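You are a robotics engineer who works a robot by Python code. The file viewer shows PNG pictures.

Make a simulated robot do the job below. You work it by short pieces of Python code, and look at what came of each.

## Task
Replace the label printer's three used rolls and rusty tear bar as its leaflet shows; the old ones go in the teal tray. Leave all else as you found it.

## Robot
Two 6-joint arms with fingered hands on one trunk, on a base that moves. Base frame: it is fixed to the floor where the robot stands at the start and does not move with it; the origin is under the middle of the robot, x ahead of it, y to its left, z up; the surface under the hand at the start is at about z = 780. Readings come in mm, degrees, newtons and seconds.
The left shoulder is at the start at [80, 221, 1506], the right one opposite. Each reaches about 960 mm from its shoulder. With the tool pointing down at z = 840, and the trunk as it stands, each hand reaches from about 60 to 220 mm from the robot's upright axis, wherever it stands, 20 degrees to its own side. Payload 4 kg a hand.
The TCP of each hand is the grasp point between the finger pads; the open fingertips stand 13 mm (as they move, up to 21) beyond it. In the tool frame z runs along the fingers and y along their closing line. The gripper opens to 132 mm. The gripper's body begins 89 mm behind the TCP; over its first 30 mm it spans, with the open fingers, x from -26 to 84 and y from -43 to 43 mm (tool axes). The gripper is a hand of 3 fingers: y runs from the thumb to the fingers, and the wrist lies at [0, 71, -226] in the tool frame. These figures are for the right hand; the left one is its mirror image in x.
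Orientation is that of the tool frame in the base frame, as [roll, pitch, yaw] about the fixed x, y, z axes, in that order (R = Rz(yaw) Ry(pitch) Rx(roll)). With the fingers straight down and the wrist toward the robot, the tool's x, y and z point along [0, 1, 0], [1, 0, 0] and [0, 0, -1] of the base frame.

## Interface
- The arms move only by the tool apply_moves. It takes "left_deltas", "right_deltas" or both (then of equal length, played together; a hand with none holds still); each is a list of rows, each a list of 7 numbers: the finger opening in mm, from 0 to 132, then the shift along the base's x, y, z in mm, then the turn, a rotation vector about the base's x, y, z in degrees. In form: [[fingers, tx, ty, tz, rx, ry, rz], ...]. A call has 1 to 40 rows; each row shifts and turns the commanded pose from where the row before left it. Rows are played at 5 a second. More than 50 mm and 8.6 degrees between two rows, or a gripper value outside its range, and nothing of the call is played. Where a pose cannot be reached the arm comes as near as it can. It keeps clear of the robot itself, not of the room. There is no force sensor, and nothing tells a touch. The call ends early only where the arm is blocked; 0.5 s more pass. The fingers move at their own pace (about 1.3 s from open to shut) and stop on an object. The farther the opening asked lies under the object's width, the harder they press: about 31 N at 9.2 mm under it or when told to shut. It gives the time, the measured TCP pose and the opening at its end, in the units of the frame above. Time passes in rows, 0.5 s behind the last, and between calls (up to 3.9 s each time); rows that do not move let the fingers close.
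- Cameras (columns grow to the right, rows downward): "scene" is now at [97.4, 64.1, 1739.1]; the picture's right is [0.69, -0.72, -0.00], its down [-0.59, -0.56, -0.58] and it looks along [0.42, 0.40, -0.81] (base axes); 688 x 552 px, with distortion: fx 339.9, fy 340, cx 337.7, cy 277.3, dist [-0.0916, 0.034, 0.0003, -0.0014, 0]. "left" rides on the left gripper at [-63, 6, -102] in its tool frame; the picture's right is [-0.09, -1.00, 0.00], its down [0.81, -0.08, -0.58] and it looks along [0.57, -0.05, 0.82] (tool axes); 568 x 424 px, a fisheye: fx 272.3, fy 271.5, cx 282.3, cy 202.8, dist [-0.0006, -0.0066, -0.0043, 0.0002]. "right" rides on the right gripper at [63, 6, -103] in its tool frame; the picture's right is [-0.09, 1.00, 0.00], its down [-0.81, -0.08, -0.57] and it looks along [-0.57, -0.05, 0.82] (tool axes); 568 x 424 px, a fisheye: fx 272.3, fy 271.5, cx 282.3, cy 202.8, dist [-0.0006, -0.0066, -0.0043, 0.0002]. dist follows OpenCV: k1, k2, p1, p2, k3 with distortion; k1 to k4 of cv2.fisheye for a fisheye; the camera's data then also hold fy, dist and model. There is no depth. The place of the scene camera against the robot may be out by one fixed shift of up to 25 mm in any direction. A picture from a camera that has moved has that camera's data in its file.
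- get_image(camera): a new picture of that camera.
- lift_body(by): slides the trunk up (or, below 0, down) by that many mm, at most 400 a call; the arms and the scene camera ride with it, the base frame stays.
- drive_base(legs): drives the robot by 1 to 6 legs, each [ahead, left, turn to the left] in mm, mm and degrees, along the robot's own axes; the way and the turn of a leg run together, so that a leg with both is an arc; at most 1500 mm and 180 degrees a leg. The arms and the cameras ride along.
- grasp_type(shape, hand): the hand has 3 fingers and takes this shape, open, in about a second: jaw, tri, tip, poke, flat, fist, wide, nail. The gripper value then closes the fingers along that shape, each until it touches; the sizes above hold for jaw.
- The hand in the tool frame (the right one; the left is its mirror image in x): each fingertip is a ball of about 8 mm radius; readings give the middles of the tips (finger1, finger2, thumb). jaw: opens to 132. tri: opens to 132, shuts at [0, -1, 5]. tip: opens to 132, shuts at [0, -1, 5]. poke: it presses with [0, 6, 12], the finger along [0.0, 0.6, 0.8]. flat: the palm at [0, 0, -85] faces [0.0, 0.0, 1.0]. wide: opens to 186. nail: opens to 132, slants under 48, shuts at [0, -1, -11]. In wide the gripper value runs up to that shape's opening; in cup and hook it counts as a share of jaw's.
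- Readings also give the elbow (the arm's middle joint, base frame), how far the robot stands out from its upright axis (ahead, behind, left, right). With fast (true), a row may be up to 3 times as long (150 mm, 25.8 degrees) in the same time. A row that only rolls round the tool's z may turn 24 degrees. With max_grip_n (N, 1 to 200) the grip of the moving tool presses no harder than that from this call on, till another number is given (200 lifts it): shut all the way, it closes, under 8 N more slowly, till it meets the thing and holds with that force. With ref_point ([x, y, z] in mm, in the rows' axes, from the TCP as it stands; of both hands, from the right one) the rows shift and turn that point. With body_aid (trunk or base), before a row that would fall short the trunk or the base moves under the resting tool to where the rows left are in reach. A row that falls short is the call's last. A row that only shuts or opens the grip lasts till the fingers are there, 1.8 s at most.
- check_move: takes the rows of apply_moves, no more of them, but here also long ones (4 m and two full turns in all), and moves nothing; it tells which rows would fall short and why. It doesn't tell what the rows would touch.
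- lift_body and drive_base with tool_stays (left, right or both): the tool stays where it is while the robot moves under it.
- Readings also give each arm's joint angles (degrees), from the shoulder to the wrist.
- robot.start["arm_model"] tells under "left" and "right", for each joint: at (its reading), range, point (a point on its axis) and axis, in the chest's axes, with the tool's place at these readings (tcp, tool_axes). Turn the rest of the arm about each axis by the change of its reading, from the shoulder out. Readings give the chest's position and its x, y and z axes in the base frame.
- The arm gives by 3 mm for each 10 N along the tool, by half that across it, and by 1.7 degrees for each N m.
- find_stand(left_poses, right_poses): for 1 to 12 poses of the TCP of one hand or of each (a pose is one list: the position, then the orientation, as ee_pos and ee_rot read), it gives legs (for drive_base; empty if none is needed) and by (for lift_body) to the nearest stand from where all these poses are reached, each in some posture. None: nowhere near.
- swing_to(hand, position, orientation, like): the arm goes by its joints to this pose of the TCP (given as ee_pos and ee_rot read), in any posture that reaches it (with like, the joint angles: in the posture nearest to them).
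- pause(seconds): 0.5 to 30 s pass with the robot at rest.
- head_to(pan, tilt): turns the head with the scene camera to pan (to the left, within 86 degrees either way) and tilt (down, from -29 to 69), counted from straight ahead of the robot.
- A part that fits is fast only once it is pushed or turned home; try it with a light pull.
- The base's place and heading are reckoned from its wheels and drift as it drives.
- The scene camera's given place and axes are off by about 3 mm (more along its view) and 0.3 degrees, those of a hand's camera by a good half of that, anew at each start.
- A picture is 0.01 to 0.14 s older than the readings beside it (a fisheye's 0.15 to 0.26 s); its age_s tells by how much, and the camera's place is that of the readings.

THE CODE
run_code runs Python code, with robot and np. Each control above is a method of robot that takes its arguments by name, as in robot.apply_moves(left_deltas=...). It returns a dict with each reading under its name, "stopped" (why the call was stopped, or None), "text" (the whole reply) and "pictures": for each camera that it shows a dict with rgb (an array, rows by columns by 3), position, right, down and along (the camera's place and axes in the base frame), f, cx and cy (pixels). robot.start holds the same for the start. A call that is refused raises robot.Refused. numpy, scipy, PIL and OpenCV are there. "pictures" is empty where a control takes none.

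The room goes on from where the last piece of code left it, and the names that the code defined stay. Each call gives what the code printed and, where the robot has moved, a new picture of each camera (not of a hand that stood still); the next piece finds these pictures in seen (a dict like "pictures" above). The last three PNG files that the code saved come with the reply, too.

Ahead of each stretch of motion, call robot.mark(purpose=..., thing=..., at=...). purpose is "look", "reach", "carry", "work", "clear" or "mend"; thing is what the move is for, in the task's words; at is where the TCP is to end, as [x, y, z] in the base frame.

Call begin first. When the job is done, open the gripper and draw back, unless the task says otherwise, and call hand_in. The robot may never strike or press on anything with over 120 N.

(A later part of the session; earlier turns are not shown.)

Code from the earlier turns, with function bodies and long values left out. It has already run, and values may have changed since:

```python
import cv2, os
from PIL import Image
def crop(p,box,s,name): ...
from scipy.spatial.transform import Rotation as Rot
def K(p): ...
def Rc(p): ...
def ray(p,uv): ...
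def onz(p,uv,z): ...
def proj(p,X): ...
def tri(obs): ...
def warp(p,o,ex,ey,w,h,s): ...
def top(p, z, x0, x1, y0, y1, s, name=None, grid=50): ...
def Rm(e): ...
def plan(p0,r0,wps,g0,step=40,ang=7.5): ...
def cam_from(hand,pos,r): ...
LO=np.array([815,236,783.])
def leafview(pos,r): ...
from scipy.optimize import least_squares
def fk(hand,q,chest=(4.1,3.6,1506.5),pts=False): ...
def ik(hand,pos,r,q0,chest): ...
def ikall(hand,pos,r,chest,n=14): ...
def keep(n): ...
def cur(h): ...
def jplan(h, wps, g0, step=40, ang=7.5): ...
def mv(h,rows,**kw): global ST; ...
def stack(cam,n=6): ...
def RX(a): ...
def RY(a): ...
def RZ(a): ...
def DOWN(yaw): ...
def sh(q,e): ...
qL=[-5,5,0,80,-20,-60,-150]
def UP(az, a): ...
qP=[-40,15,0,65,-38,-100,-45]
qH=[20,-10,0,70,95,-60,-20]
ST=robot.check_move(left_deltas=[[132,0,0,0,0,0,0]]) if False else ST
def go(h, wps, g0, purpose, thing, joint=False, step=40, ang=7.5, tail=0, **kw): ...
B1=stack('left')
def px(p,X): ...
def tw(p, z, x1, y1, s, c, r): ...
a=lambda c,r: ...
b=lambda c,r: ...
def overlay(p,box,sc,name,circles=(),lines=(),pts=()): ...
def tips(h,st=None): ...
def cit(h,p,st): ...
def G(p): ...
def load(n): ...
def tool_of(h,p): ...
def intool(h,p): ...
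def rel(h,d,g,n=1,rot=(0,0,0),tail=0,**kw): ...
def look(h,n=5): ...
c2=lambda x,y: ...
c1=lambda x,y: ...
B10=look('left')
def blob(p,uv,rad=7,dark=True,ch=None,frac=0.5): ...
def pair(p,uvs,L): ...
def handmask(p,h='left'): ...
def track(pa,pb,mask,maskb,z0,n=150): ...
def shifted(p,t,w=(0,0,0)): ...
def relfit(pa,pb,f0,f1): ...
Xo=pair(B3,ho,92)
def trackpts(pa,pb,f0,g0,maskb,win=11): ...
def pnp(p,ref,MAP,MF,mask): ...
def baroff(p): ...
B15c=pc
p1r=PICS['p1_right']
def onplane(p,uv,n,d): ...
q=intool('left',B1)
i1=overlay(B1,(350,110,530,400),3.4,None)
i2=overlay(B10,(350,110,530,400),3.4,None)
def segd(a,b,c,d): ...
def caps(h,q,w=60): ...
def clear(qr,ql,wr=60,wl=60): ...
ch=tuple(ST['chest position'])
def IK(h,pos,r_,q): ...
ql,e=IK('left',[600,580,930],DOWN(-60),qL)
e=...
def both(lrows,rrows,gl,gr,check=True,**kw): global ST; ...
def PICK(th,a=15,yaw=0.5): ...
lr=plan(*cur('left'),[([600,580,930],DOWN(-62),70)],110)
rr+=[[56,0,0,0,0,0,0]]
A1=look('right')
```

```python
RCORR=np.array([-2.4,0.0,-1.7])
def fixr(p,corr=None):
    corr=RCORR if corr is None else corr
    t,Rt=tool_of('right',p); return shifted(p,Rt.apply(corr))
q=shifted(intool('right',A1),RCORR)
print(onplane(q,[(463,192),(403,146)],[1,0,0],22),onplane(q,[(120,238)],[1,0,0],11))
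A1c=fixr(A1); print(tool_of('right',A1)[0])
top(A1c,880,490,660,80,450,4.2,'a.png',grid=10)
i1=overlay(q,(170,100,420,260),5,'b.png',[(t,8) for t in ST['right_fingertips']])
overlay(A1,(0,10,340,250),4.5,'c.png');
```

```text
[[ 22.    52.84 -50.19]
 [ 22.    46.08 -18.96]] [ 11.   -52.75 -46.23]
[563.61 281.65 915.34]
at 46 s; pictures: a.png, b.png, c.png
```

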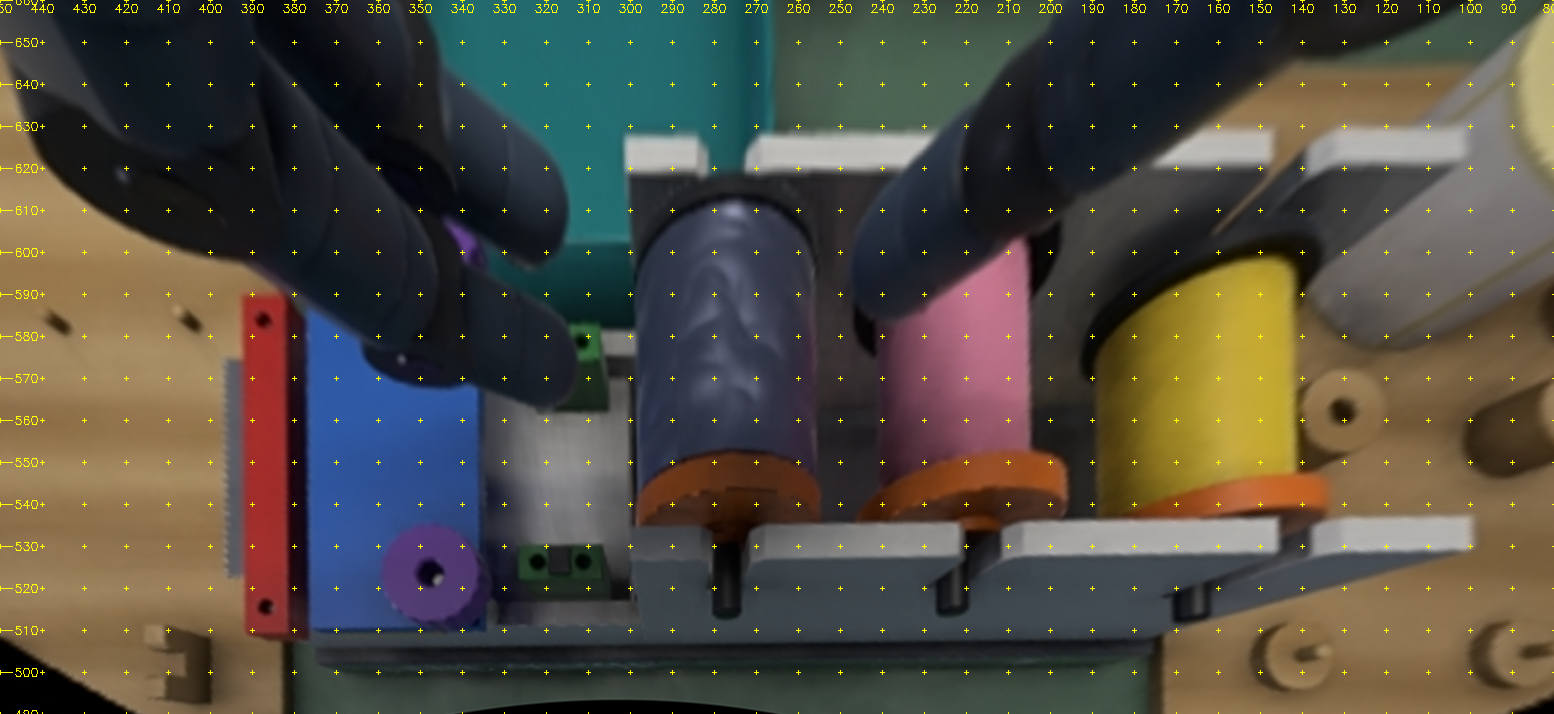

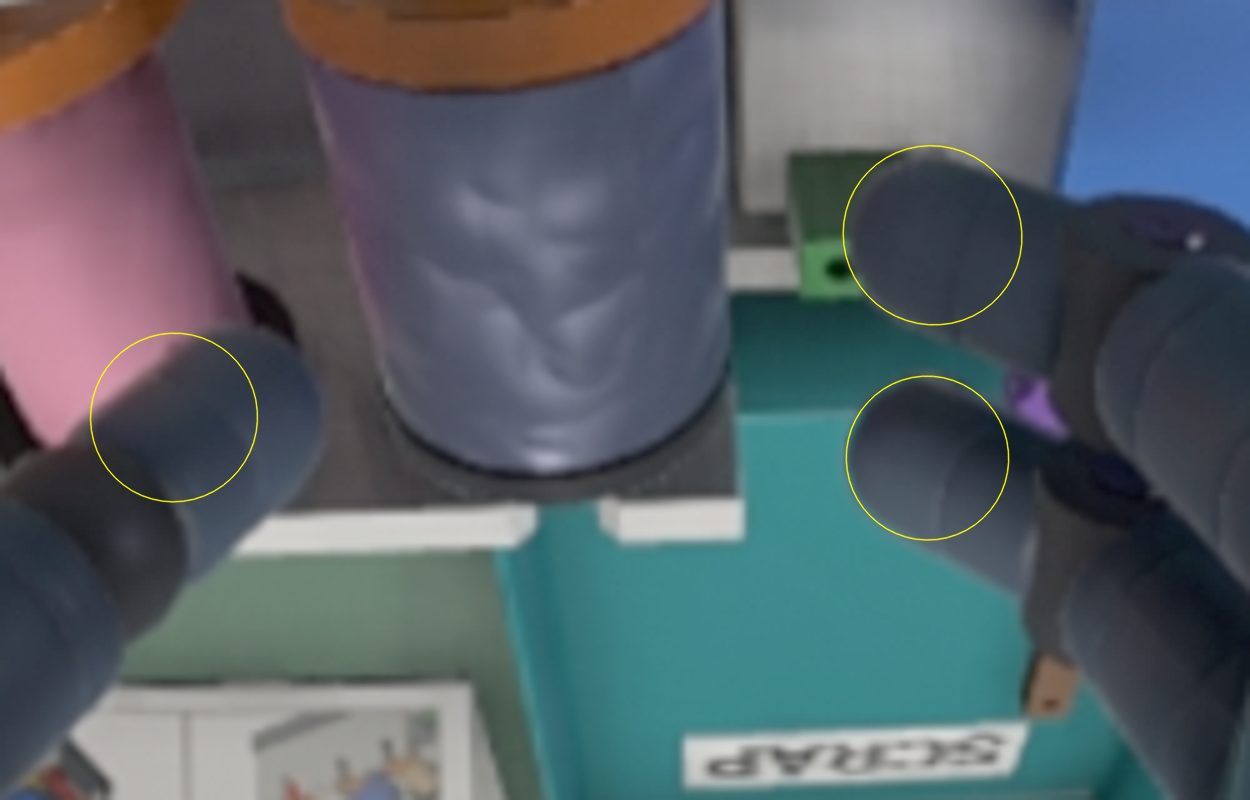

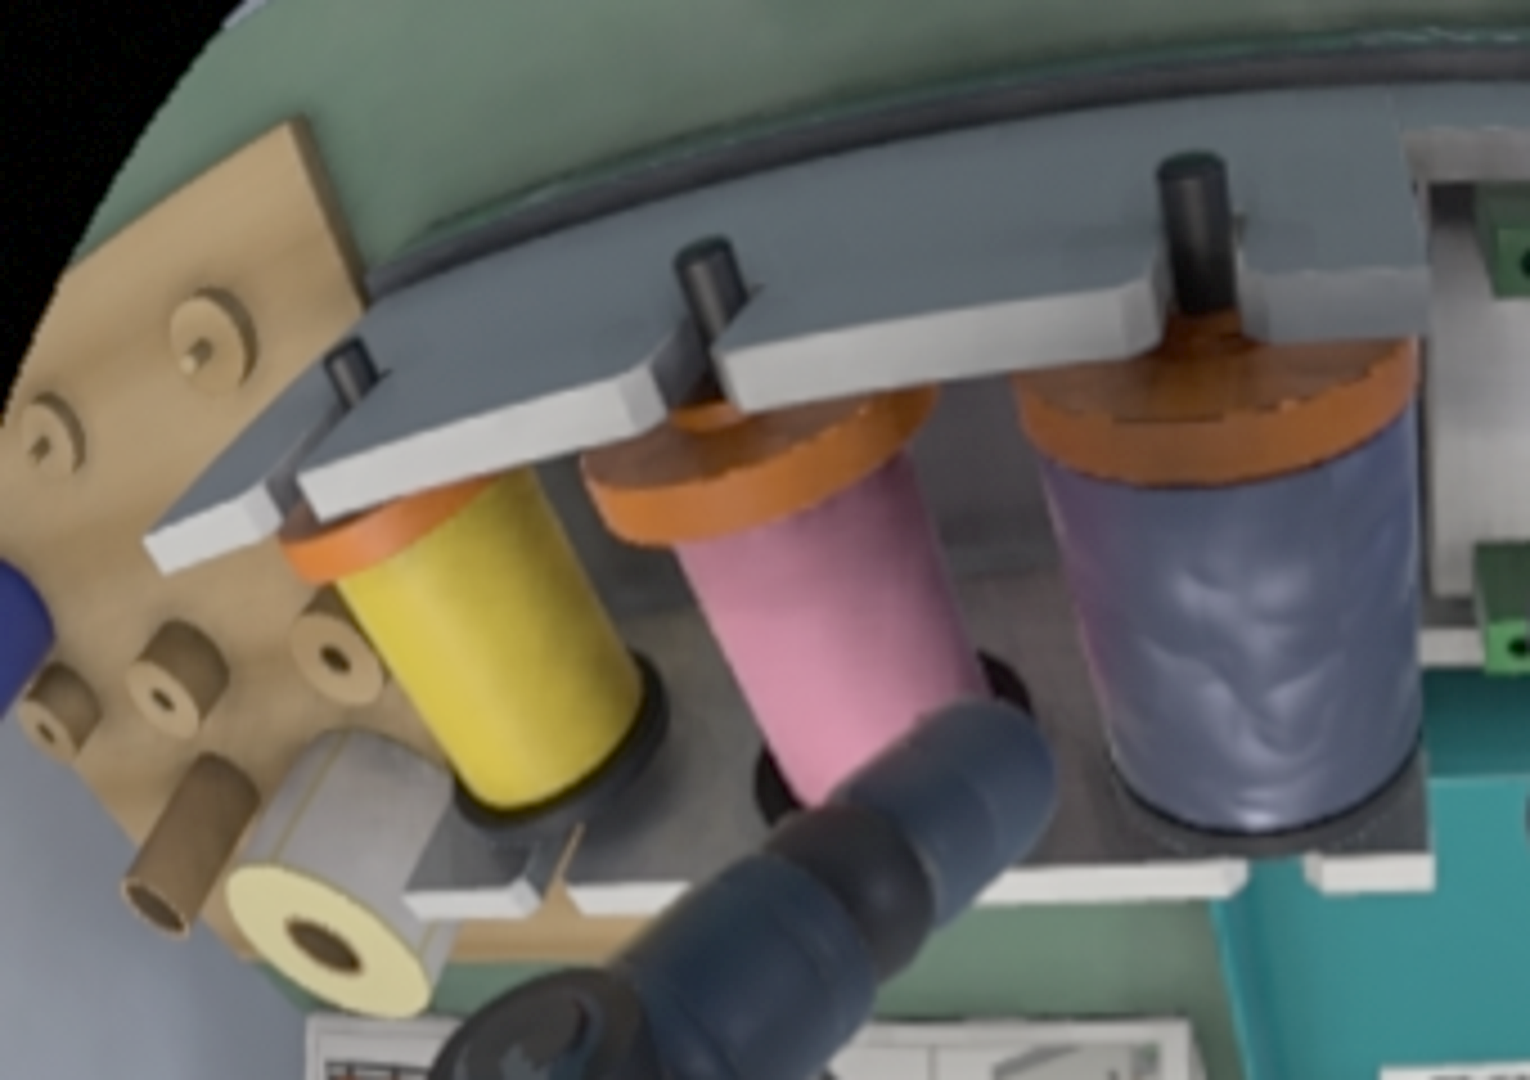

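```python
# points picked in the top views: A1c at z=880 (s=4.2, x1=660,y1=450), p1r at z=860 (s=6,x1=670,y1=330)
a=lambda c,r: tw(A1c,880,660,450,4.2,c,r); b=lambda c,r: tw(p1r,860,670,330,6,c,r); l=lambda c,r:(170+c/4-.375,80+r/4-.375)
OBS={'wfo':{'A1':a(625,137),'p1':b(176,290),'B15':l(622,907)},'wfi':{'A1':a(626,170),'p1':b(178,345),'B15':l(585,906)},
     'wni':{'A1':a(634,525),'p1':b(181,909),'B15':l(187,878)},'wno':{'A1':a(636,556),'p1':b(184,965),'B15':l(151,875)},
     'rfo':{'A1':a(1467,128),'p1':b(1495,274)},'rfi':{'A1':a(1467,159),'p1':b(1495,327)},
     'gn2':{'A1':a(583,561),'p1':b(51,708)},'gf2':{'A1':a(581,342),'p1':b(47,338)},
     'bn':{'A1':a(265,607),'B15':(210.65,143.65)},'bf':{'A1':a(263,319),'B15':(345,153.8)},
     'pn':{'A1':a(430,571),'p1':blob(p1r,(101,41),6),'B15':l(156,637)},
     'h1':{'A1':a(1343,411)},'h2':{'A1':blob(A1,(35.5,165),4),'p1':blob(p1r,(282,317.5),4)},
     'lab':{'A1':(71.5,218.5),'p1':(332.5,318.5),'B15':l(598,1186)},
     'ax1f':{'p1':b(303,224),'B15':l(628,905)},'ax1n':{'A1':a(727,613),'B15':l(141,873)}}
CAMS={'A1':A1c,'p1':fixr(p1r),'B15':B15c}
names=[k for k in OBS if len(OBS[k])>1]
X0=np.array([tri([(CAMS[c],np.array(u)) for c,u in OBS[k].items()])[0] for k in names])
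def cams(x): return {'A1':shifted(CAMS['A1'],x[:3],x[3:6]),'p1':shifted(CAMS['p1'],x[6:9],x[9:12]),'B15':CAMS['B15']}
def res(x):
    C=cams(x); X=x[12:].reshape(-1,3); out=[x[:3]/3,x[3:6]/0.2,x[6:9]/np.array([6,6,2.5]),x[9:12]/np.array([.2,.2,.6])]
    for k,Xk in zip(names,X):
        for c,u in OBS[k].items(): out.append((proj(C[c],Xk)[0]-np.array(u))/0.4)
    out.append((X[names.index('bn')]-Xo[0])/0.2); out.append((X[names.index('bf')]-Xo[1])/0.2)
    return np.concatenate(out)
o=least_squares(res,np.r_[np.zeros(12),X0.ravel()],loss='soft_l1'); print(o.x[:12]); C=cams(o.x)
for k,Xk in zip(names,o.x[12:].reshape(-1,3)): print(k,Xk,[np.round(proj(C[c],Xk)[0]-np.array(u),1) for c,u in OBS[k].items()])
```

```text
[-3.23 -1.41 -2.47 -0.12 -0.45 -0.27 -2.28 -2.4  -0.19 -0.26 -0.13  0.06]
wfo [623.03 298.46 880.58] [array([-0.3,  0.3]), array([-0.3, -0. ]), array([ 0.2, -0.5])]
wfi [614.98 298.24 880.67] [array([-0.3,  0.1]), array([-0.2, -0.2]), array([ 0.1, -0.1])]
wni [531.71 297.17 879.99] [array([ 0.4, -0.1]), array([0.9, 0.3]), array([-0.1,  0.3])]
wno [524.17 296.72 880.44] [array([ 0.4, -0.3]), array([1.3, 0.2]), array([0. , 0.7])]
rfo [625.41  99.67 879.7 ] [array([ 0.2, -0.1]), array([-0. ,  0.3])]
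rfi [617.55 100.37 880.1 ] [array([ 0.2, -0.1]), array([-0. ,  0.2])]
gn2 [539.07 314.96 842.33] [array([-0.2,  0. ]), array([-0.1, -0.2])]
gf2 [607.45 315.52 842.02] [array([ 0., -0.]), array([0., 0.])]
bn [526.29 415.94 838.8 ] [array([-0. , -0.1]), array([-0.1, -0.3])]
bf [618.13 416.87 838.71] [array([-0. ,  0.2]), array([0.1, 0.1])]
pn [527.31 351.95 864.35] [array([-0.1, -0.1]), array([-0.1, -0.4]), array([0. , 0.2])]
h2 [612.76 -66.48 804.12] [array([ 0., -0.]), array([-0.,  0.])]
lab [688.72 -20.94 839.  ] [array([-0.2,  0.3]), array([-0.1, -0.1]), array([-0. , -0.5])]
ax1f [631.21 274.91 865.1 ] [array([-0.,  0.]), array([ 0., -0.])]
ax1n [516.06 273.33 864.07] [array([-0. ,  0.1]), array([-0.3, -0.2])]
at 46 s; pictures: none, as the robot has not moved
```

```python
RCORR=np.array([-2.9,-0.7,-1.0])
PY=0.6  # printer yaw
AX=RZ(PY).apply([1,0,0])
def PC(y,z): return np.array([573.6+(297.5-y)*np.tan(np.radians(PY)),y,z])
def circ(c,ax,rad,n=48):
    ax=np.array(ax,float); ax/=np.linalg.norm(ax); u=np.cross(ax,[0.1,0.9,0.3]); u/=np.linalg.norm(u); v=np.cross(ax,u); t=np.linspace(0,2*np.pi,n)[:,None]
    return np.array(c)+rad*(np.cos(t)*u+np.sin(t)*v)
def spin(c,ax,R,prof=None):
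    # ax points from collar to flange; s=0 is the middle between the walls
    prof=prof or [(-57.5,3.7),(-35.5,23),(-29,23),(-29,R),(29,R),(30,23),(34,23),(41,8),(57.5,3.7)]
    return [circ(np.array(c)+np.array(ax)*s_,ax,r_) for s_,r_ in prof]
SP=[PC(274.1,864.5),PC(214.5,864.5),PC(141,854)]
L=spin(SP[0],AX,23)+spin(SP[1],AX,16.5)+spin(SP[2],AX,19)
overlay(C['A1'],(40,30,340,230),5,'a.png',lines=L); overlay(C['p1'],(100,70,290,300),6,'b.png',lines=L);
```

```text
at 46 s; pictures: a.png, b.png
```

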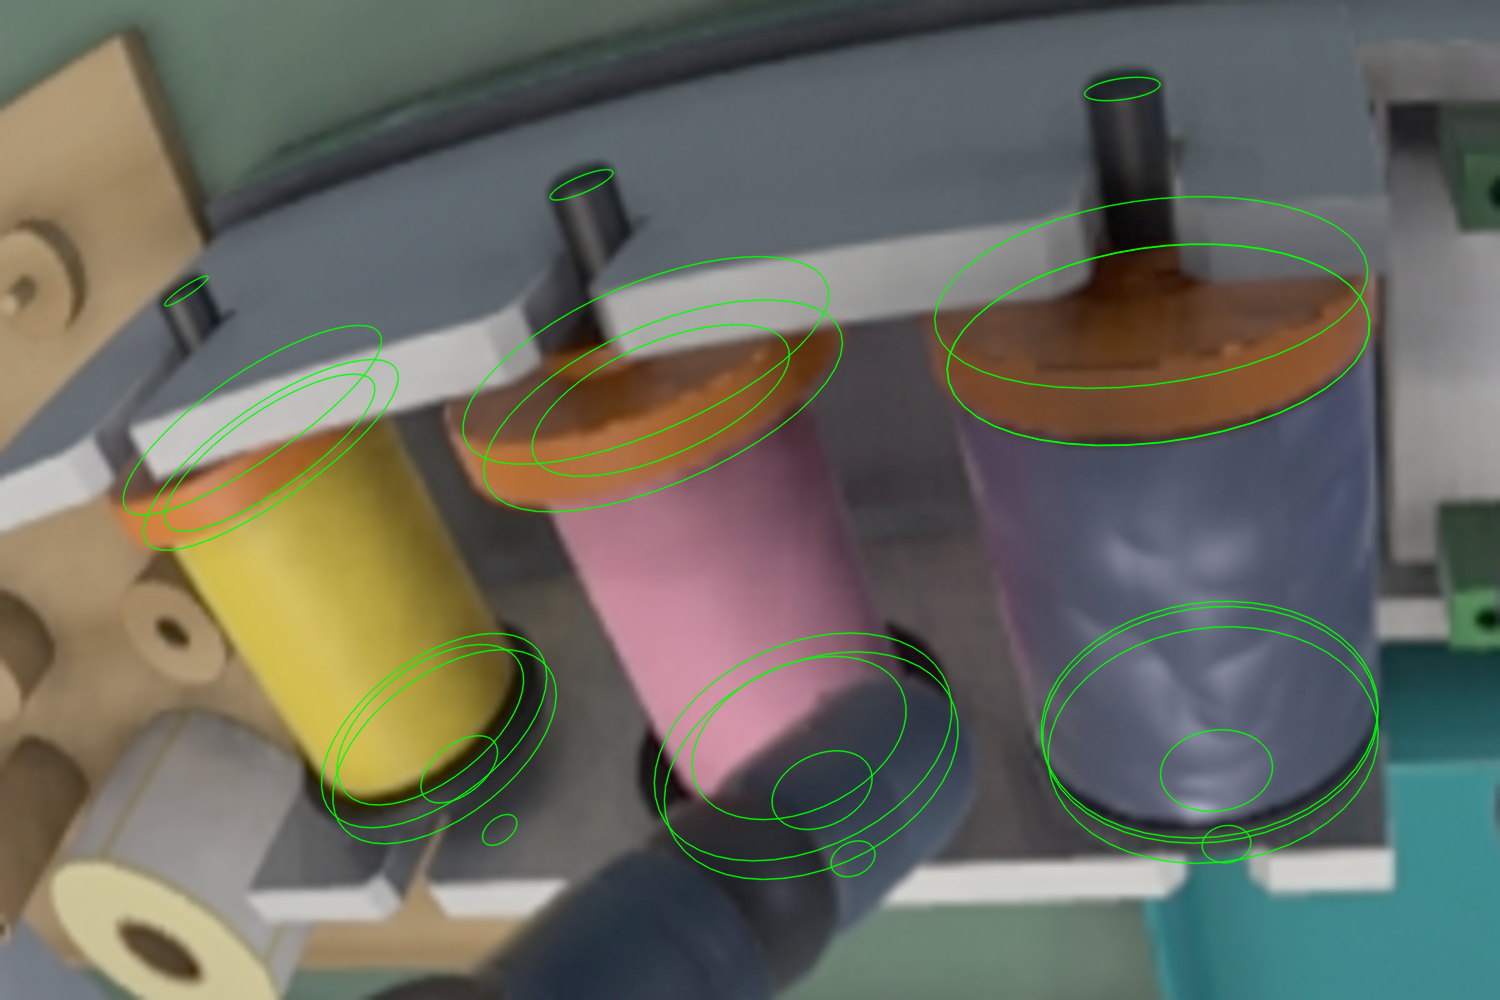

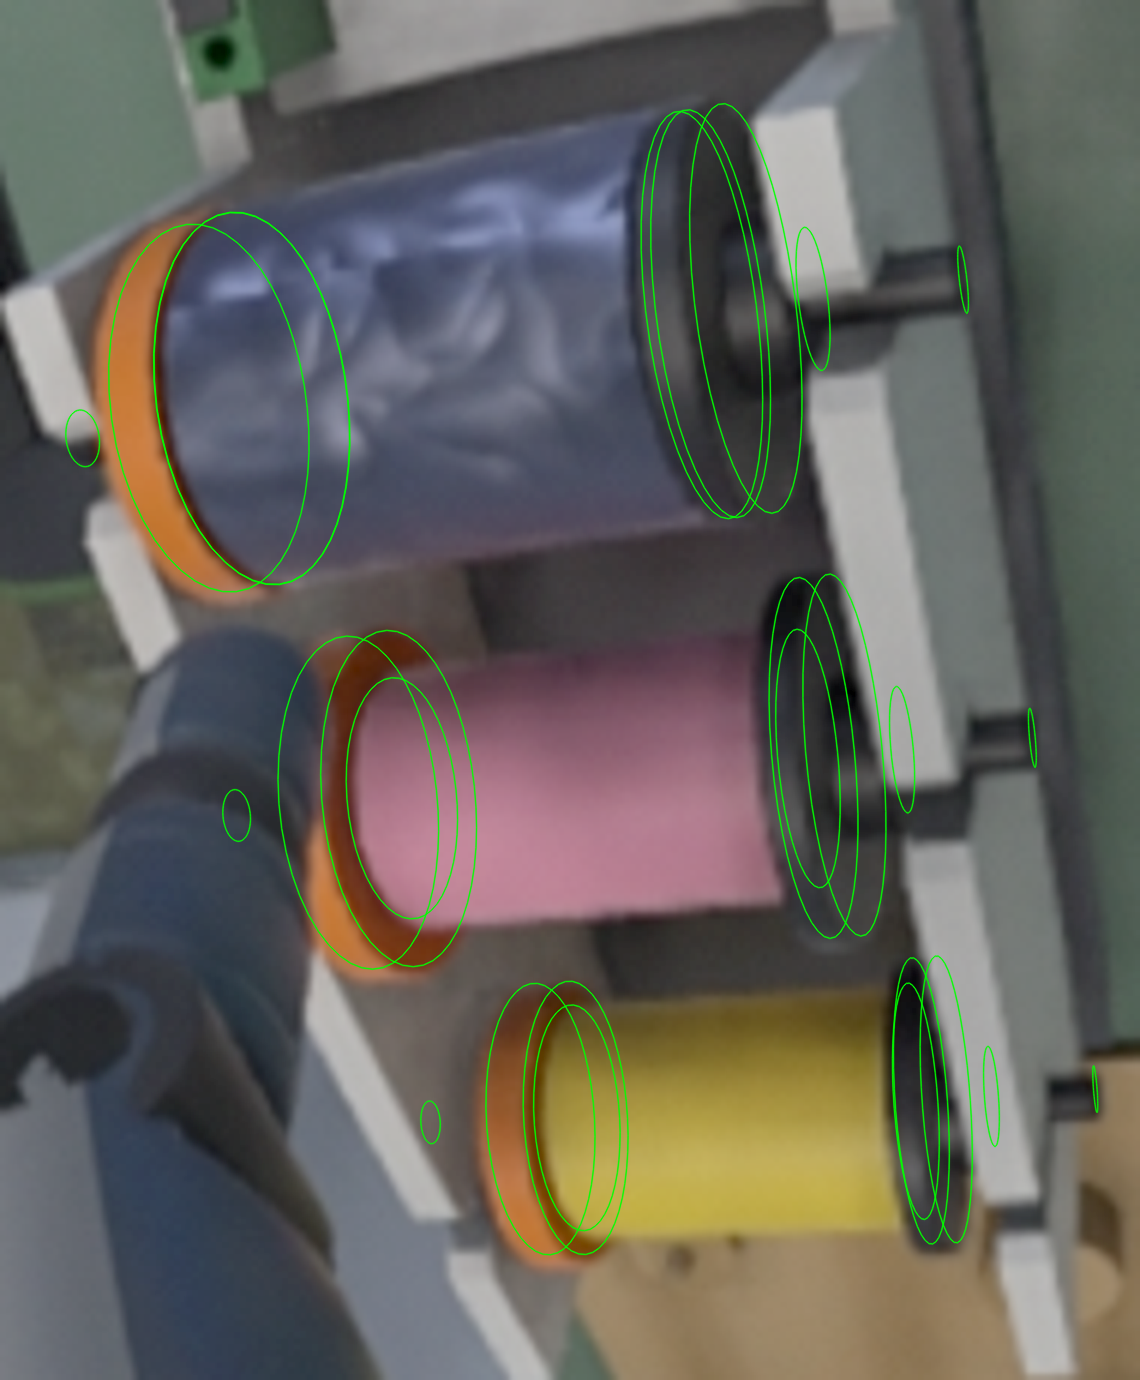

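```python
SP=[PC(273.7,864.5),PC(213.7,864.5),PC(139.7,854)]
def tobase(pc,p,X):
    # X in the map frame (camera pc) -> base frame as the corrected picture p gives it
    q=fixr(p); return q['position']+Rc(q)@(Rc(pc).T@(np.array(X)-pc['position']))
c1_=tobase(C['A1'],A1,SP[0]); print(c1_,tobase(C['A1'],A1,SP[1]),tobase(C['A1'],A1,SP[2]))
t0,R0_=tool_of('right',A1); t0=(t0+np.array(ST['right_ee_pos']))/2*0+t0
Rg=PICK(-13,15,0.7); tg=c1_+3*AX-5.8*Rg.apply([0,0,1])
print(t0,tg,sh(*IK('right',tg,Rg,qP)))
mid=tg+np.array([-4,3.5,26]); Rmid=PICK(-8,15,0.7)
rows=plan(t0,R0_,[(mid,Rmid,55,14),(tg,Rg,55,9)],56)+[[55,0,0,0,0,0,0]]
c=robot.check_move(right_deltas=rows); print(c['text'])
if 'short' not in c['text']:
    robot.mark(purpose='reach',thing='used ribbon roll',at=list(map(float,tg)))
    mv('right',rows); A2=look('right'); print(tool_of('right',A2)[0],ST['right_fingertips'])
    crop(A2,(130,40,440,280),4.5,'a.png')
```

```text
[576.77 275.12 865.64] [577.68 215.12 865.5 ] [578.72 141.15 854.83]
[563.61 281.65 915.34] [578.25 276.39 871.1 ] [-47, 14, 0, 68, -48, -110, -46]
every row is in reach
right fingertips at the last pose, as now bent (base frame): [[568.0, 310.0, 855.0], [591.0, 311.0, 861.0], [580.0, 241.0, 874.0]]
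right t 47.4 [579.4, 276.3, 869.9] [-166.6, 14.4, -176.0] w 55.6 q [-46.5, 14.0, 0.0, 68.1, -47.7, -110.3, -46.0]
[579.01 276.81 871.14] [[11.6, 35.4, 5.4], [-12.2, 36.2, 5.3], [0.2, -36.7, 4.5]]
at 47 s; pictures: scene, right, a.png
```

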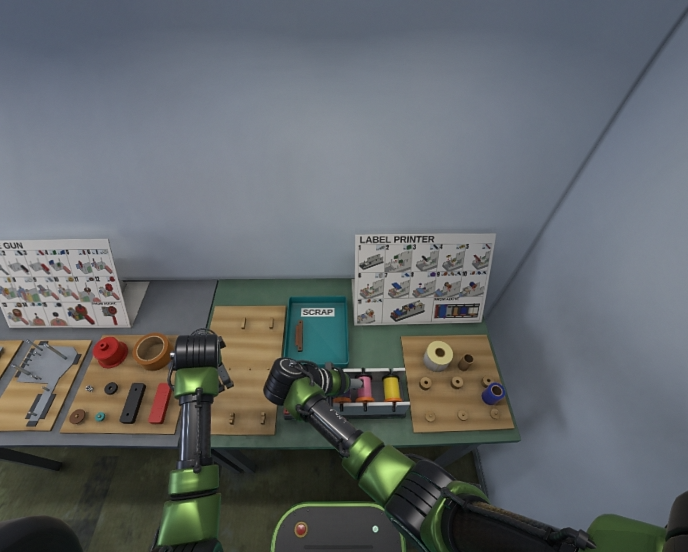

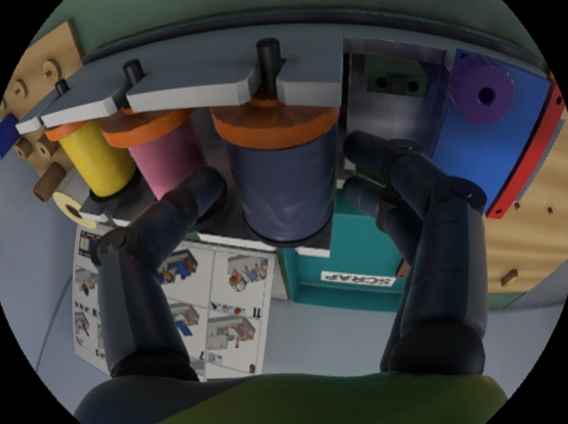

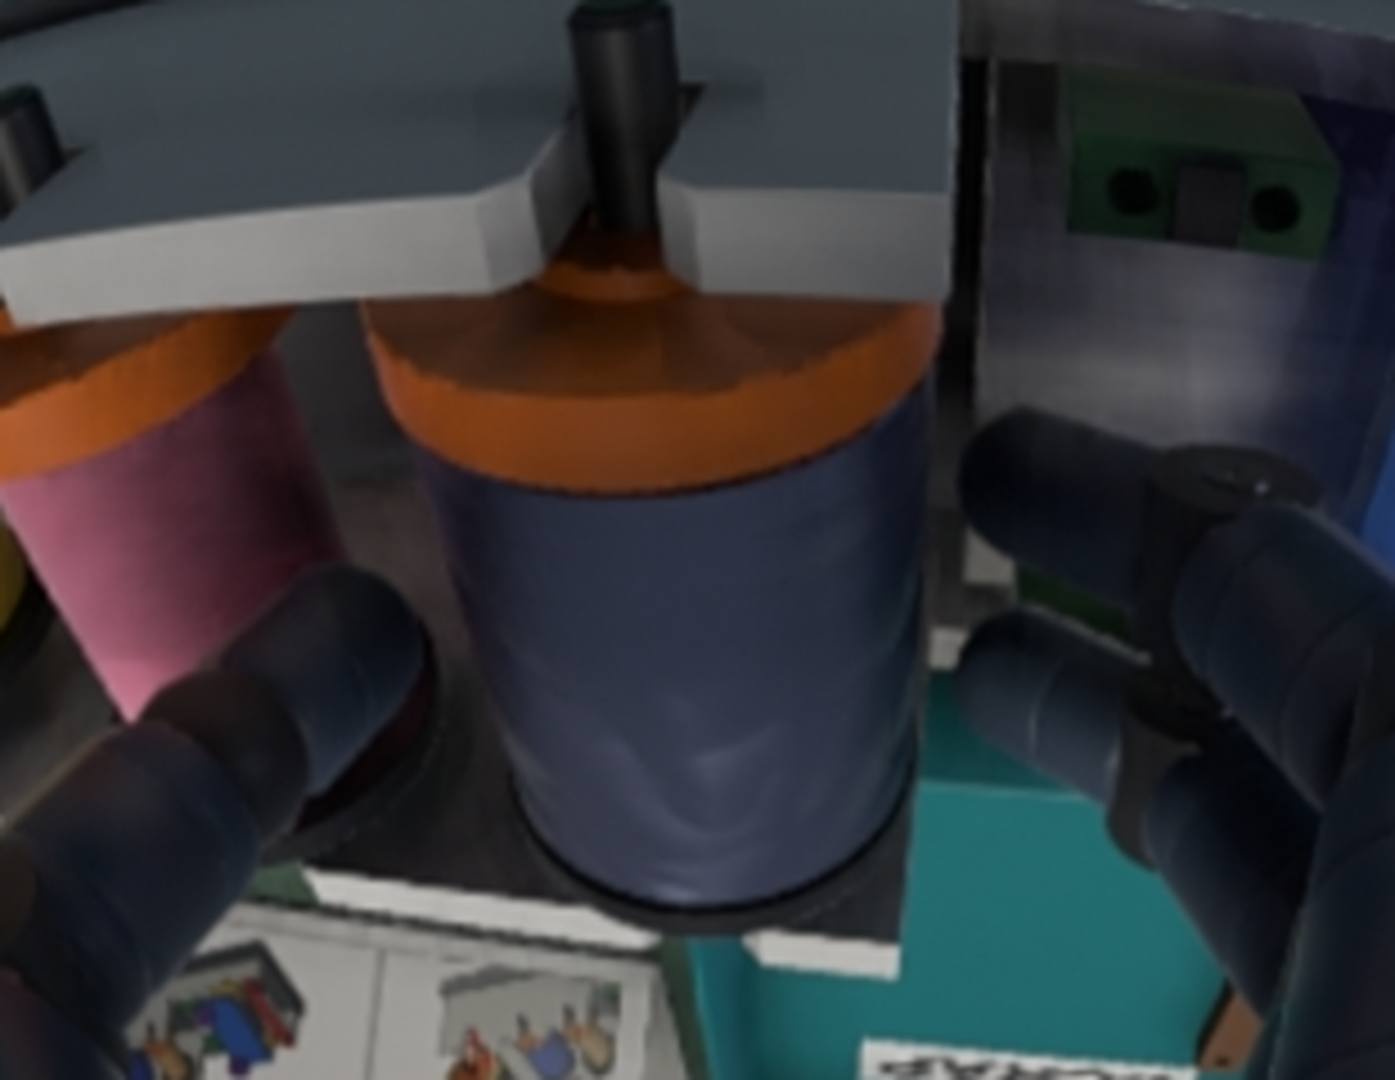

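```python
robot.mark(purpose='reach',thing='used ribbon roll',at=list(map(float,tg)))
mv('right',[[30,0,0,0,0,0,0],[30,0,0,0,0,0,0]],max_grip_n=25)
A3=look('right'); print(tool_of('right',A3)[0],ST['right_fingertips'])
crop(A3,(130,20,440,280),4.5,'a.png')
```

```text
right t 48.4 [579.3, 276.0, 869.6] [-166.6, 14.4, -176.0] w 41.4 q [-46.5, 14.0, 0.0, 68.1, -47.7, -110.2, -46.0]
[578.91 276.5  870.82] [[12.0, 29.6, 5.8], [-12.8, 28.1, 4.7], [0.0, -27.0, 2.5]]
at 48 s; pictures: scene, right, a.png
```

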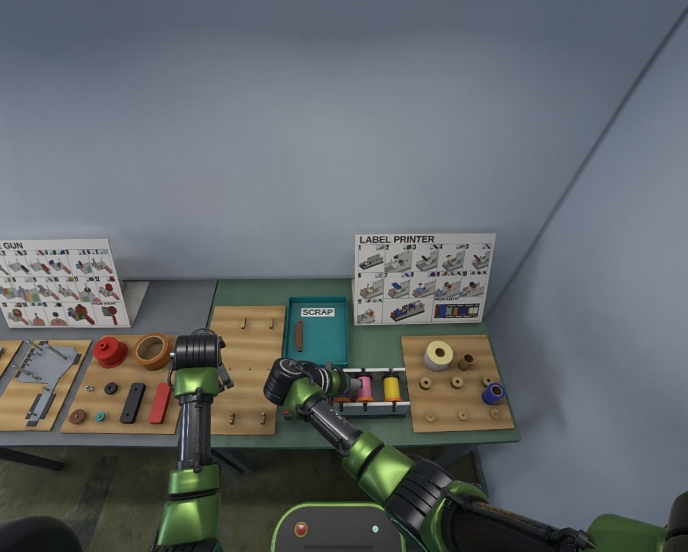

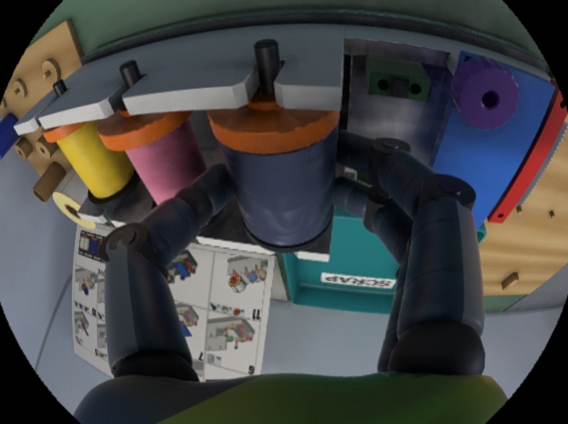

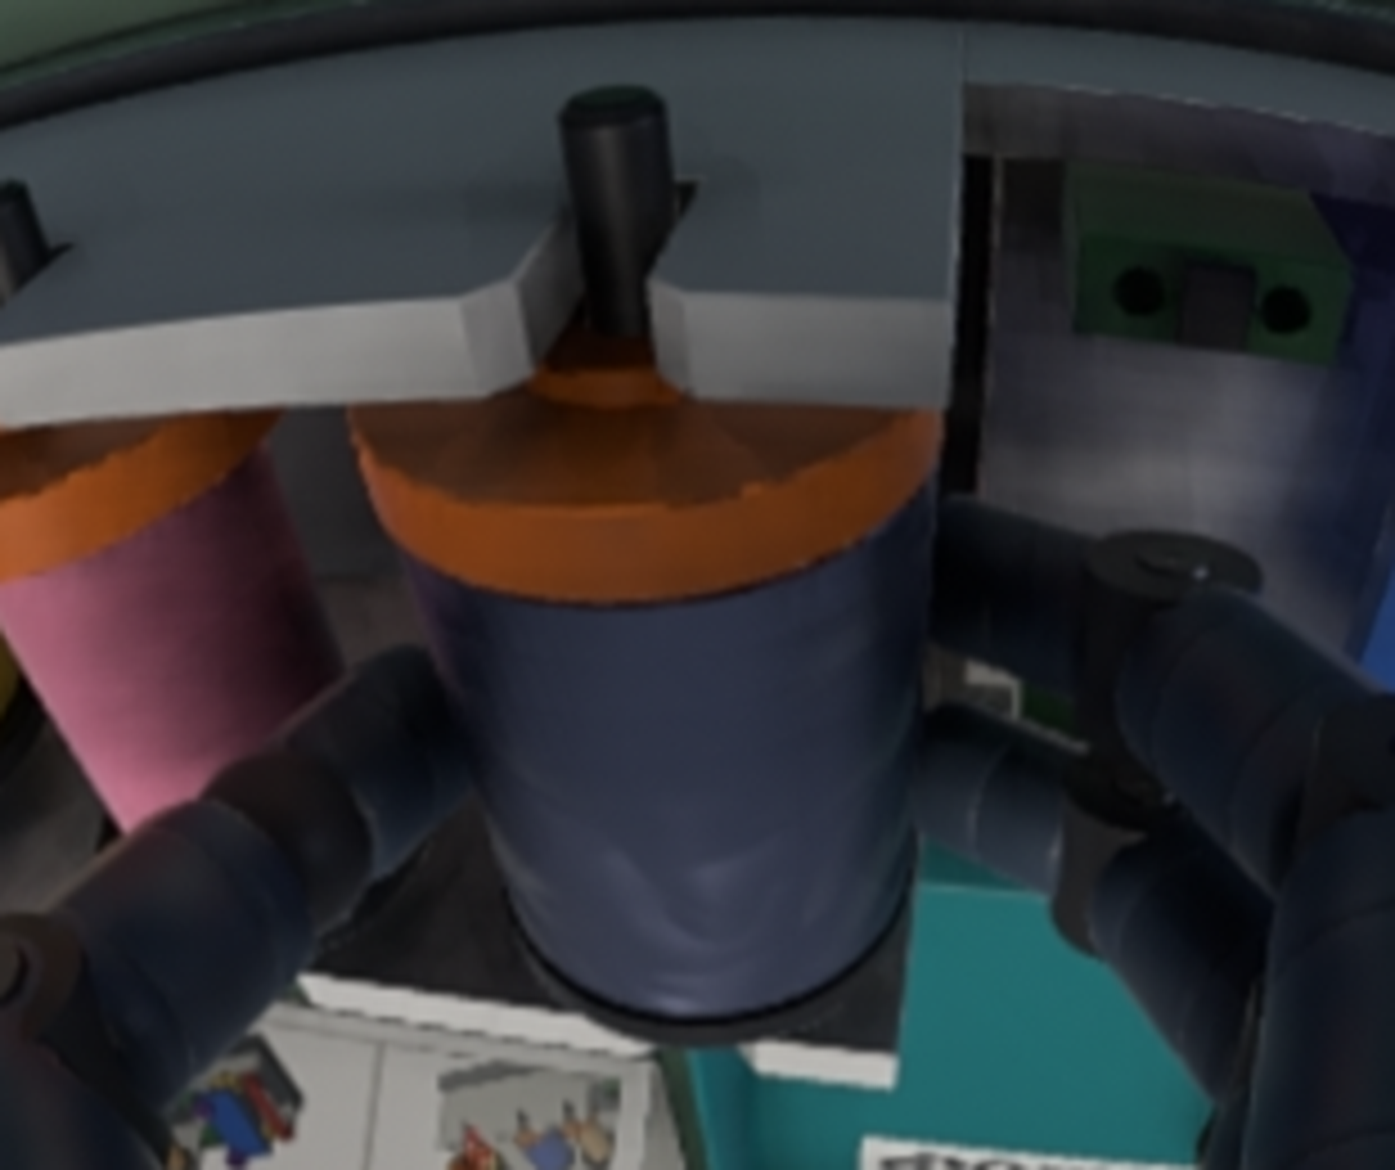

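```python
def cp(box,sc): return lambda L: np.array(L,float).reshape(-1,2)/sc+np.array(box[:2])-0.5+0.5/sc
def dcirc(p,uv,c,ax,rad):
    Q=proj(p,circ(c,ax,rad,181)); A=Q[:-1];B=Q[1:]; d=B-A; w=uv[:,None]-A[None]
    t=np.clip((w*d).sum(2)/((d*d).sum(1)+1e-12),0,1); e=w-t[...,None]*d; D=np.linalg.norm(e,axis=2); i=D.argmin(1); k=np.arange(len(uv))
    return D[k,i]*np.sign(d[i,0]*e[k,i,1]-d[i,1]*e[k,i,0])
def dsil(p,uv,c,ax,rad):
    d=ray(p,uv); n=np.cross(d,ax); n/=np.linalg.norm(n,axis=1,keepdims=True); w=np.array(c)-p['position']
    return (np.abs(n@w)-rad)/np.linalg.norm(w)*272
def axis_of(ax0,ab):
    ax0=np.array(ax0,float); u=np.cross(ax0,[0.1,0.9,0.3]); u/=np.linalg.norm(u); v=np.cross(ax0,u); a_=ax0+np.radians(ab[0])*u+np.radians(ab[1])*v; return a_/np.linalg.norm(a_)
def feats(p,F,c,ax,D):
    out=[]; g=lambda v: D[v] if isinstance(v,str) else v
    for kind,s_,r_,uv in F:
        cc=c+ax*g(s_)
        out.append(dcirc(p,uv,cc,ax,g(r_)) if kind=='c' else dsil(p,uv,cc,ax,g(r_)) if kind=='s' else (proj(p,cc)-uv).ravel())
    return np.concatenate(out)
DIM={'tip':-57.5,'co':-37.5,'ci':-30.5,'Rc':24,'ra':3.7,'re':27,'R1':23.5,'fi':27.5,'fo':32.5,'end':57.5}
def fitspin(views,c0,ax0,free=(),sig=None,sa=20):
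    def un(x): D=dict(DIM); D.update({k:DIM[k]+v for k,v in zip(free,x[5:])}); return np.array(c0)+x[:3],axis_of(ax0,x[3:5]),D
    def res(x):
        c,ax,D=un(x); return np.concatenate([feats(p,F,c,ax,D)/0.4 for p,F in views]+[x[:3]/20,x[3:5]/sa,x[5:]/(np.array(sig) if sig else 1.0)])
    o=least_squares(res,np.zeros(5+len(free)),loss='soft_l1'); c,ax,D=un(o.x)
    cov=np.linalg.inv(o.jac.T@o.jac); print('rms px',np.sqrt(np.mean(o.fun[:-len(o.x)]**2))*0.4,'sd',np.sqrt(np.diag(cov))[:5],{k:round(D[k],2) for k in free})
    return c,ax,D
def toolcam(h,p): return shifted(intool(h,p),RCORR if h=='right' else (0,-0.4,0))
u=cp((130,20),4.5)
F3=[('c','co','Rc',u([(352,430),(385,462),(440,490),(520,503),(600,505),(700,502),(780,484),(850,457),(900,420)])),
    ('c','ci','Rc',u([(372,505),(410,555),(480,588),(560,601),(640,602),(720,595),(800,567),(870,525),(920,480)])),
    ('s',0,'R1',u([(420,620),(485,800),(505,880),(935,560),(925,720),(915,830)])),
    ('c','re','R1',u([(530,935),(580,985),(650,1014),(720,1017),(800,995),(870,935)])),
    ('p','tip',0,u([(613,105)])),('s',-50,'ra',u([(560,125),(582,300),(668,120),(675,190)]))]
q=toolcam('right',A3); axt=np.array([-np.cos(np.radians(15)),0,np.sin(np.radians(15))])
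cT,aT,D=fitspin([(q,F3)],[3,0,6],axt,free=('co','ci','ra','re','R1'),sa=1); print(cT,aT,np.degrees(np.arcsin(aT[1:])))
def prof(D,R): return [(D['tip'],D['ra']),(D['co'],D['Rc']),(D['ci'],D['Rc']),(D['re'],R),(D['fi'],D['Rc']),(D['fo'],D['Rc']),(D['end'],D['ra'])]
overlay(q,(130,20,440,280),4.5,'a.png',lines=spin(cT,aT,0,prof(D,D['R1'])),circles=[(t,8) for t in ST['right_fingertips']]);
```

```text
rms px 0.7286042648379496 sd [0.22 0.1  0.52 0.61 0.18] {'co': np.float64(-38.16), 'ci': np.float64(-30.09), 'ra': np.float64(3.86), 're': np.float64(27.05), 'R1': np.float64(23.51)}
[3.38 0.17 3.99] [-0.96  0.    0.27] [ 0.19 15.9 ]
at 48 s; pictures: a.png
```

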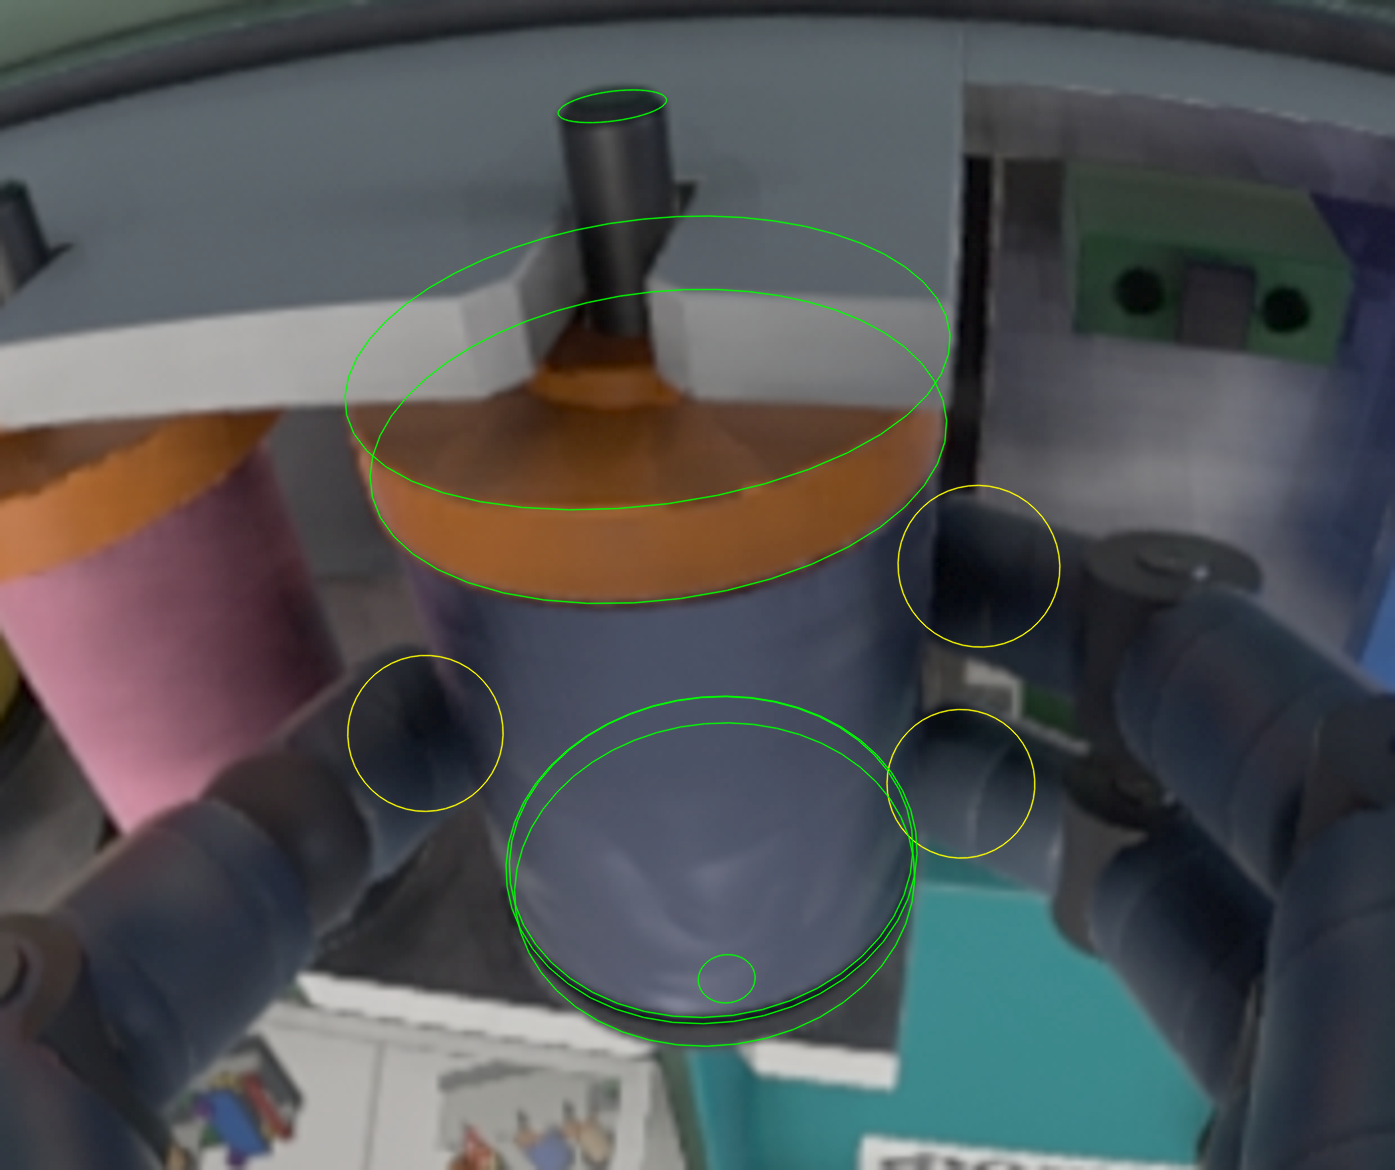

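```python
DIM.update({'co':-38.1,'ci':-30.1,'ra':3.9})
GR1={'c':cT.copy(),'a':aT.copy(),'tool':tool_of('right',A3),'pic':A3}
OB={'printer':('b',[522,97,780],[629,432,890]),'label':('c',[692,-19],41,846),'core':('c',[672,-95],15,846),'blue':('c',[571,-150],24,846),'table':('b',[452,-200,700],[1000,1500,787]),
    'h1':('c',[614,27.5],17,806),'h2':('c',[616,-65],17,806),'h3':('c',[617,-157],17,806),'p1':('c',[519,27],15,805),'p2':('c',[520,-65],15,805),'p3':('c',[521,-157],15,805),
    'trayN':('b',[663,252,780],[669,441,817]),'trayR':('b',[663,252,780],[900,258,817]),'trayL':('b',[663,435,780],[900,441,817]),'trayF':('b',[896,252,780],[902,441,817])}
def odist(X,o):
    X=np.atleast_2d(X)
    if o[0]=='b': return np.linalg.norm(np.maximum(np.maximum(np.array(o[1])-X,X-np.array(o[2])),0),axis=1)
    return np.hypot(np.maximum(np.hypot(*(X[:,:2]-o[1]).T)-o[2],0),np.maximum(X[:,2]-o[3],0))
def envclear(h,q,w,held=None,skip=()):
    Cc=caps(h,q,w); pos,Rt,_=fk(h,q,tuple(ST['chest position']),True); out=[]
    items=[(k,a+(b-a)*np.linspace(0,1,7)[:,None],r_) for k,(a,b,r_) in Cc.items()]
    if held is not None: items.append(('held',pos+held@Rt.T,0))
    for k,X,r_ in items:
        for n_,o_ in OB.items():
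            if n_ not in skip: out.append((round(float(odist(X,o_).min()-r_)),k,n_))
        m_=X[:,1]<245
        if m_.any() and 'leaf' not in skip: out.append((round(float(((X[m_]-LO)@np.array([-.866,0,.5])).min()-r_)),k,'leaf'))
    return sorted(out)[:2]
def heldpts(c,a_,R=24): return np.vstack([circ(c+a_*s_,a_,r_,12) for s_,r_ in ((-57.5,4),(-38,24),(-29,R),(27,R),(32.5,24),(57.5,4))])
def jpath(h,q0,qs,step=40,ang=7.5):
    # smooth joint path through the joint waypoints -> list of (q)
    from scipy.interpolate import PchipInterpolator
    ch=tuple(ST['chest position']); Q=np.array([q0]+list(qs)); d=np.r_[0,np.cumsum(np.linalg.norm(np.diff(Q,axis=0),axis=1))]
    f=PchipInterpolator(d,Q); T=np.linspace(0,d[-1],400); Ps=[fk(h,f(t),ch) for t in T]
    L=np.r_[0,np.cumsum([max(np.linalg.norm(b[0]-a[0])/step,np.linalg.norm(cv2.Rodrigues(b[1]@a[1].T)[0])*57.3/ang) for a,b in zip(Ps[:-1],Ps[1:])])]
    n=int(np.ceil(L[-1])); return [f(np.interp(L[-1]*k/n,L,T)) for k in range(1,n+1)]
def via(h,p0,r0,wps,g0,g1=None,step=40,ang=7.5,held=None,skip=(),show=True,qstart=None,other=None):
    ch=tuple(ST['chest position']); q,e=ik(h,np.array(p0,float),r0,qstart if qstart is not None else ST[h+'_joint angles'],ch); q0=q; qs=[]
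    for w in wps:
        q,e=ik(h,np.array(w[0],float),w[1],w[2] if len(w)>2 else q,ch); qs.append(q)
        if e>1: print('IK ERR',w[0],sh(q,e))
    Q=jpath(h,q0,qs,step,ang); g1=g0 if g1 is None else g1; out=[]
    for i,q in enumerate(Q):
        p_,R_=fk(h,q,ch); g=g0+(g1-g0)*(i+1)/len(Q); out.append((p_,Rot.from_matrix(R_),g,49.9))
        if show: print(np.round(p_),np.round(q).astype(int).tolist(),envclear(h,q,g,held,skip),(clear(q,other)[0] if h=='right' else clear(other,q)[0]) if other is not None else '')
    return plan(p0,r0,out,g0,ang=8.59),Q[-1]
def upright(psi,aT):
    # tool orientation that puts the held axis straight down, pointing to azimuth psi
    R_=UP(psi,15); v=R_.apply(aT); w=np.cross(v,[0,0,-1]); return Rot.from_rotvec(w/np.linalg.norm(w)*np.arcsin(np.linalg.norm(w)))*R_
t0,R0_=tool_of('right',A3); cw=t0+R0_.apply(cT)
def about(cw,R_,cT): return np.array(cw)-R_.apply(cT)
Ra=PICK(-9,15,0.7); Rb_=PICK(0,15,0.7)
lift=[(about(cw+[0,0,24],Ra,cT),Ra,30,8),(about(cw+[0,-4,52],Rb_,cT),Rb_,30,16)]
print([sh(*IK('right',w[0],w[1],qP)) for w in lift])
RU=upright(10,aT); hov=about([614,27.5,805+57.5+32],RU,cT)
rows2,qe=via('right',lift[-1][0],lift[-1][1],[(hov+[0,0,35],RU,qH)],42,held=heldpts(cT,aT))
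```

```text
['[-45, 12, 0, 77, -46, -112, -50]', '[-42, 7, 0, 90, -41, -111, -54]']
[577. 260. 905.] [-37, 6, 0, 89, -35, -109, -51] [(-1, 'tha', 'printer'), (0, 'held', 'printer')] 
[575. 251. 890.] [-34, 5, 0, 89, -29, -108, -49] [(-9, 'f1a', 'printer'), (-9, 'tha', 'printer')] 
[572. 243. 878.] [-30, 4, 0, 89, -23, -106, -47] [(-9, 'f1a', 'printer'), (-9, 'f2a', 'printer')] 
[570. 236. 869.] [-26, 3, 0, 89, -17, -105, -45] [(-9, 'f1a', 'printer'), (-9, 'f2a', 'printer')] 
[568. 231. 862.] [-23, 2, 0, 89, -11, -103, -42] [(-11, 'thb', 'printer'), (-9, 'f1a', 'printer')] 
[566. 226. 856.] [-19, 1, 0, 88, -6, -102, -40] [(-11, 'thb', 'printer'), (-9, 'f1a', 'printer')] 
[566. 222. 853.] [-16, 0, 0, 88, 0, -101, -38] [(-11, 'thb', 'printer'), (-9, 'f1a', 'printer')] 
[566. 217. 852.] [-13, -1, 0, 88, 5, -100, -36] [(-11, 'thb', 'printer'), (-9, 'f1a', 'printer')] 
[567. 212. 851.] [-10, -2, 0, 88, 10, -98, -34] [(-9, 'f1a', 'printer'), (-9, 'f2a', 'printer')] 
[570. 207. 853.] [-6, -3, 0, 88, 15, -97, -32] [(-9, 'f1a', 'printer'), (-9, 'f2a', 'printer')] 
[572. 202. 855.] [-3, -4, 0, 88, 20, -96, -30] [(-9, 'f1a', 'printer'), (-9, 'f2a', 'printer')] 
[576. 195. 858.] [0, -5, 0, 88, 25, -95, -28] [(-9, 'f1a', 'printer'), (-9, 'f2a', 'printer')] 
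[580. 188. 862.] [3, -6, 0, 88, 30, -94, -26] [(-9, 'f1a', 'printer'), (-9, 'f2a', 'printer')] 
[584. 179. 867.] [6, -7, 0, 87, 34, -92, -25] [(-9, 'f1a', 'printer'), (-9, 'f2a', 'printer')] 
[589. 169. 872.] [8, -8, 0, 87, 39, -91, -23] [(-9, 'f2a', 'printer'), (-9, 'tha', 'printer')] 
[594. 158. 878.] [11, -8, 0, 87, 44, -90, -21] [(-10, 'thb', 'printer'), (-9, 'f2a', 'printer')] 
[598. 146. 884.] [14, -9, 0, 87, 48, -89, -19] [(-11, 'thb', 'printer'), (-9, 'f2a', 'printer')] 
[602. 132. 891.] [17, -10, 0, 87, 53, -88, -17] [(-11, 'thb', 'printer'), (-9, 'tha', 'printer')] 
[606. 118. 897.] [20, -11, 0, 87, 58, -87, -16] [(-9, 'tha', 'printer'), (-3, 'thb', 'printer')] 
[609. 101. 903.] [23, -12, 0, 87, 62, -86, -14] [(-6, 'tha', 'printer'), (0, 'held', 'printer')] 
[610.  84. 910.] [26, -13, 0, 87, 67, -85, -12] [(0, 'held', 'printer'), (3, 'tha', 'printer')] 
[611.  66. 916.] [28, -13, 0, 86, 71, -84, -10] [(10, 'held', 'printer'), (11, 'tha', 'printer')] 
[611.  47. 922.] [31, -14, 0, 86, 76, -83, -9] [(26, 'tha', 'printer'), (28, 'held', 'printer')] 
[609.  27. 927.] [34, -15, 0, 86, 80, -81, -7] [(45, 'tha', 'printer'), (47, 'held', 'printer')]
at 48 s; pictures: none, as the robot has not moved
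```

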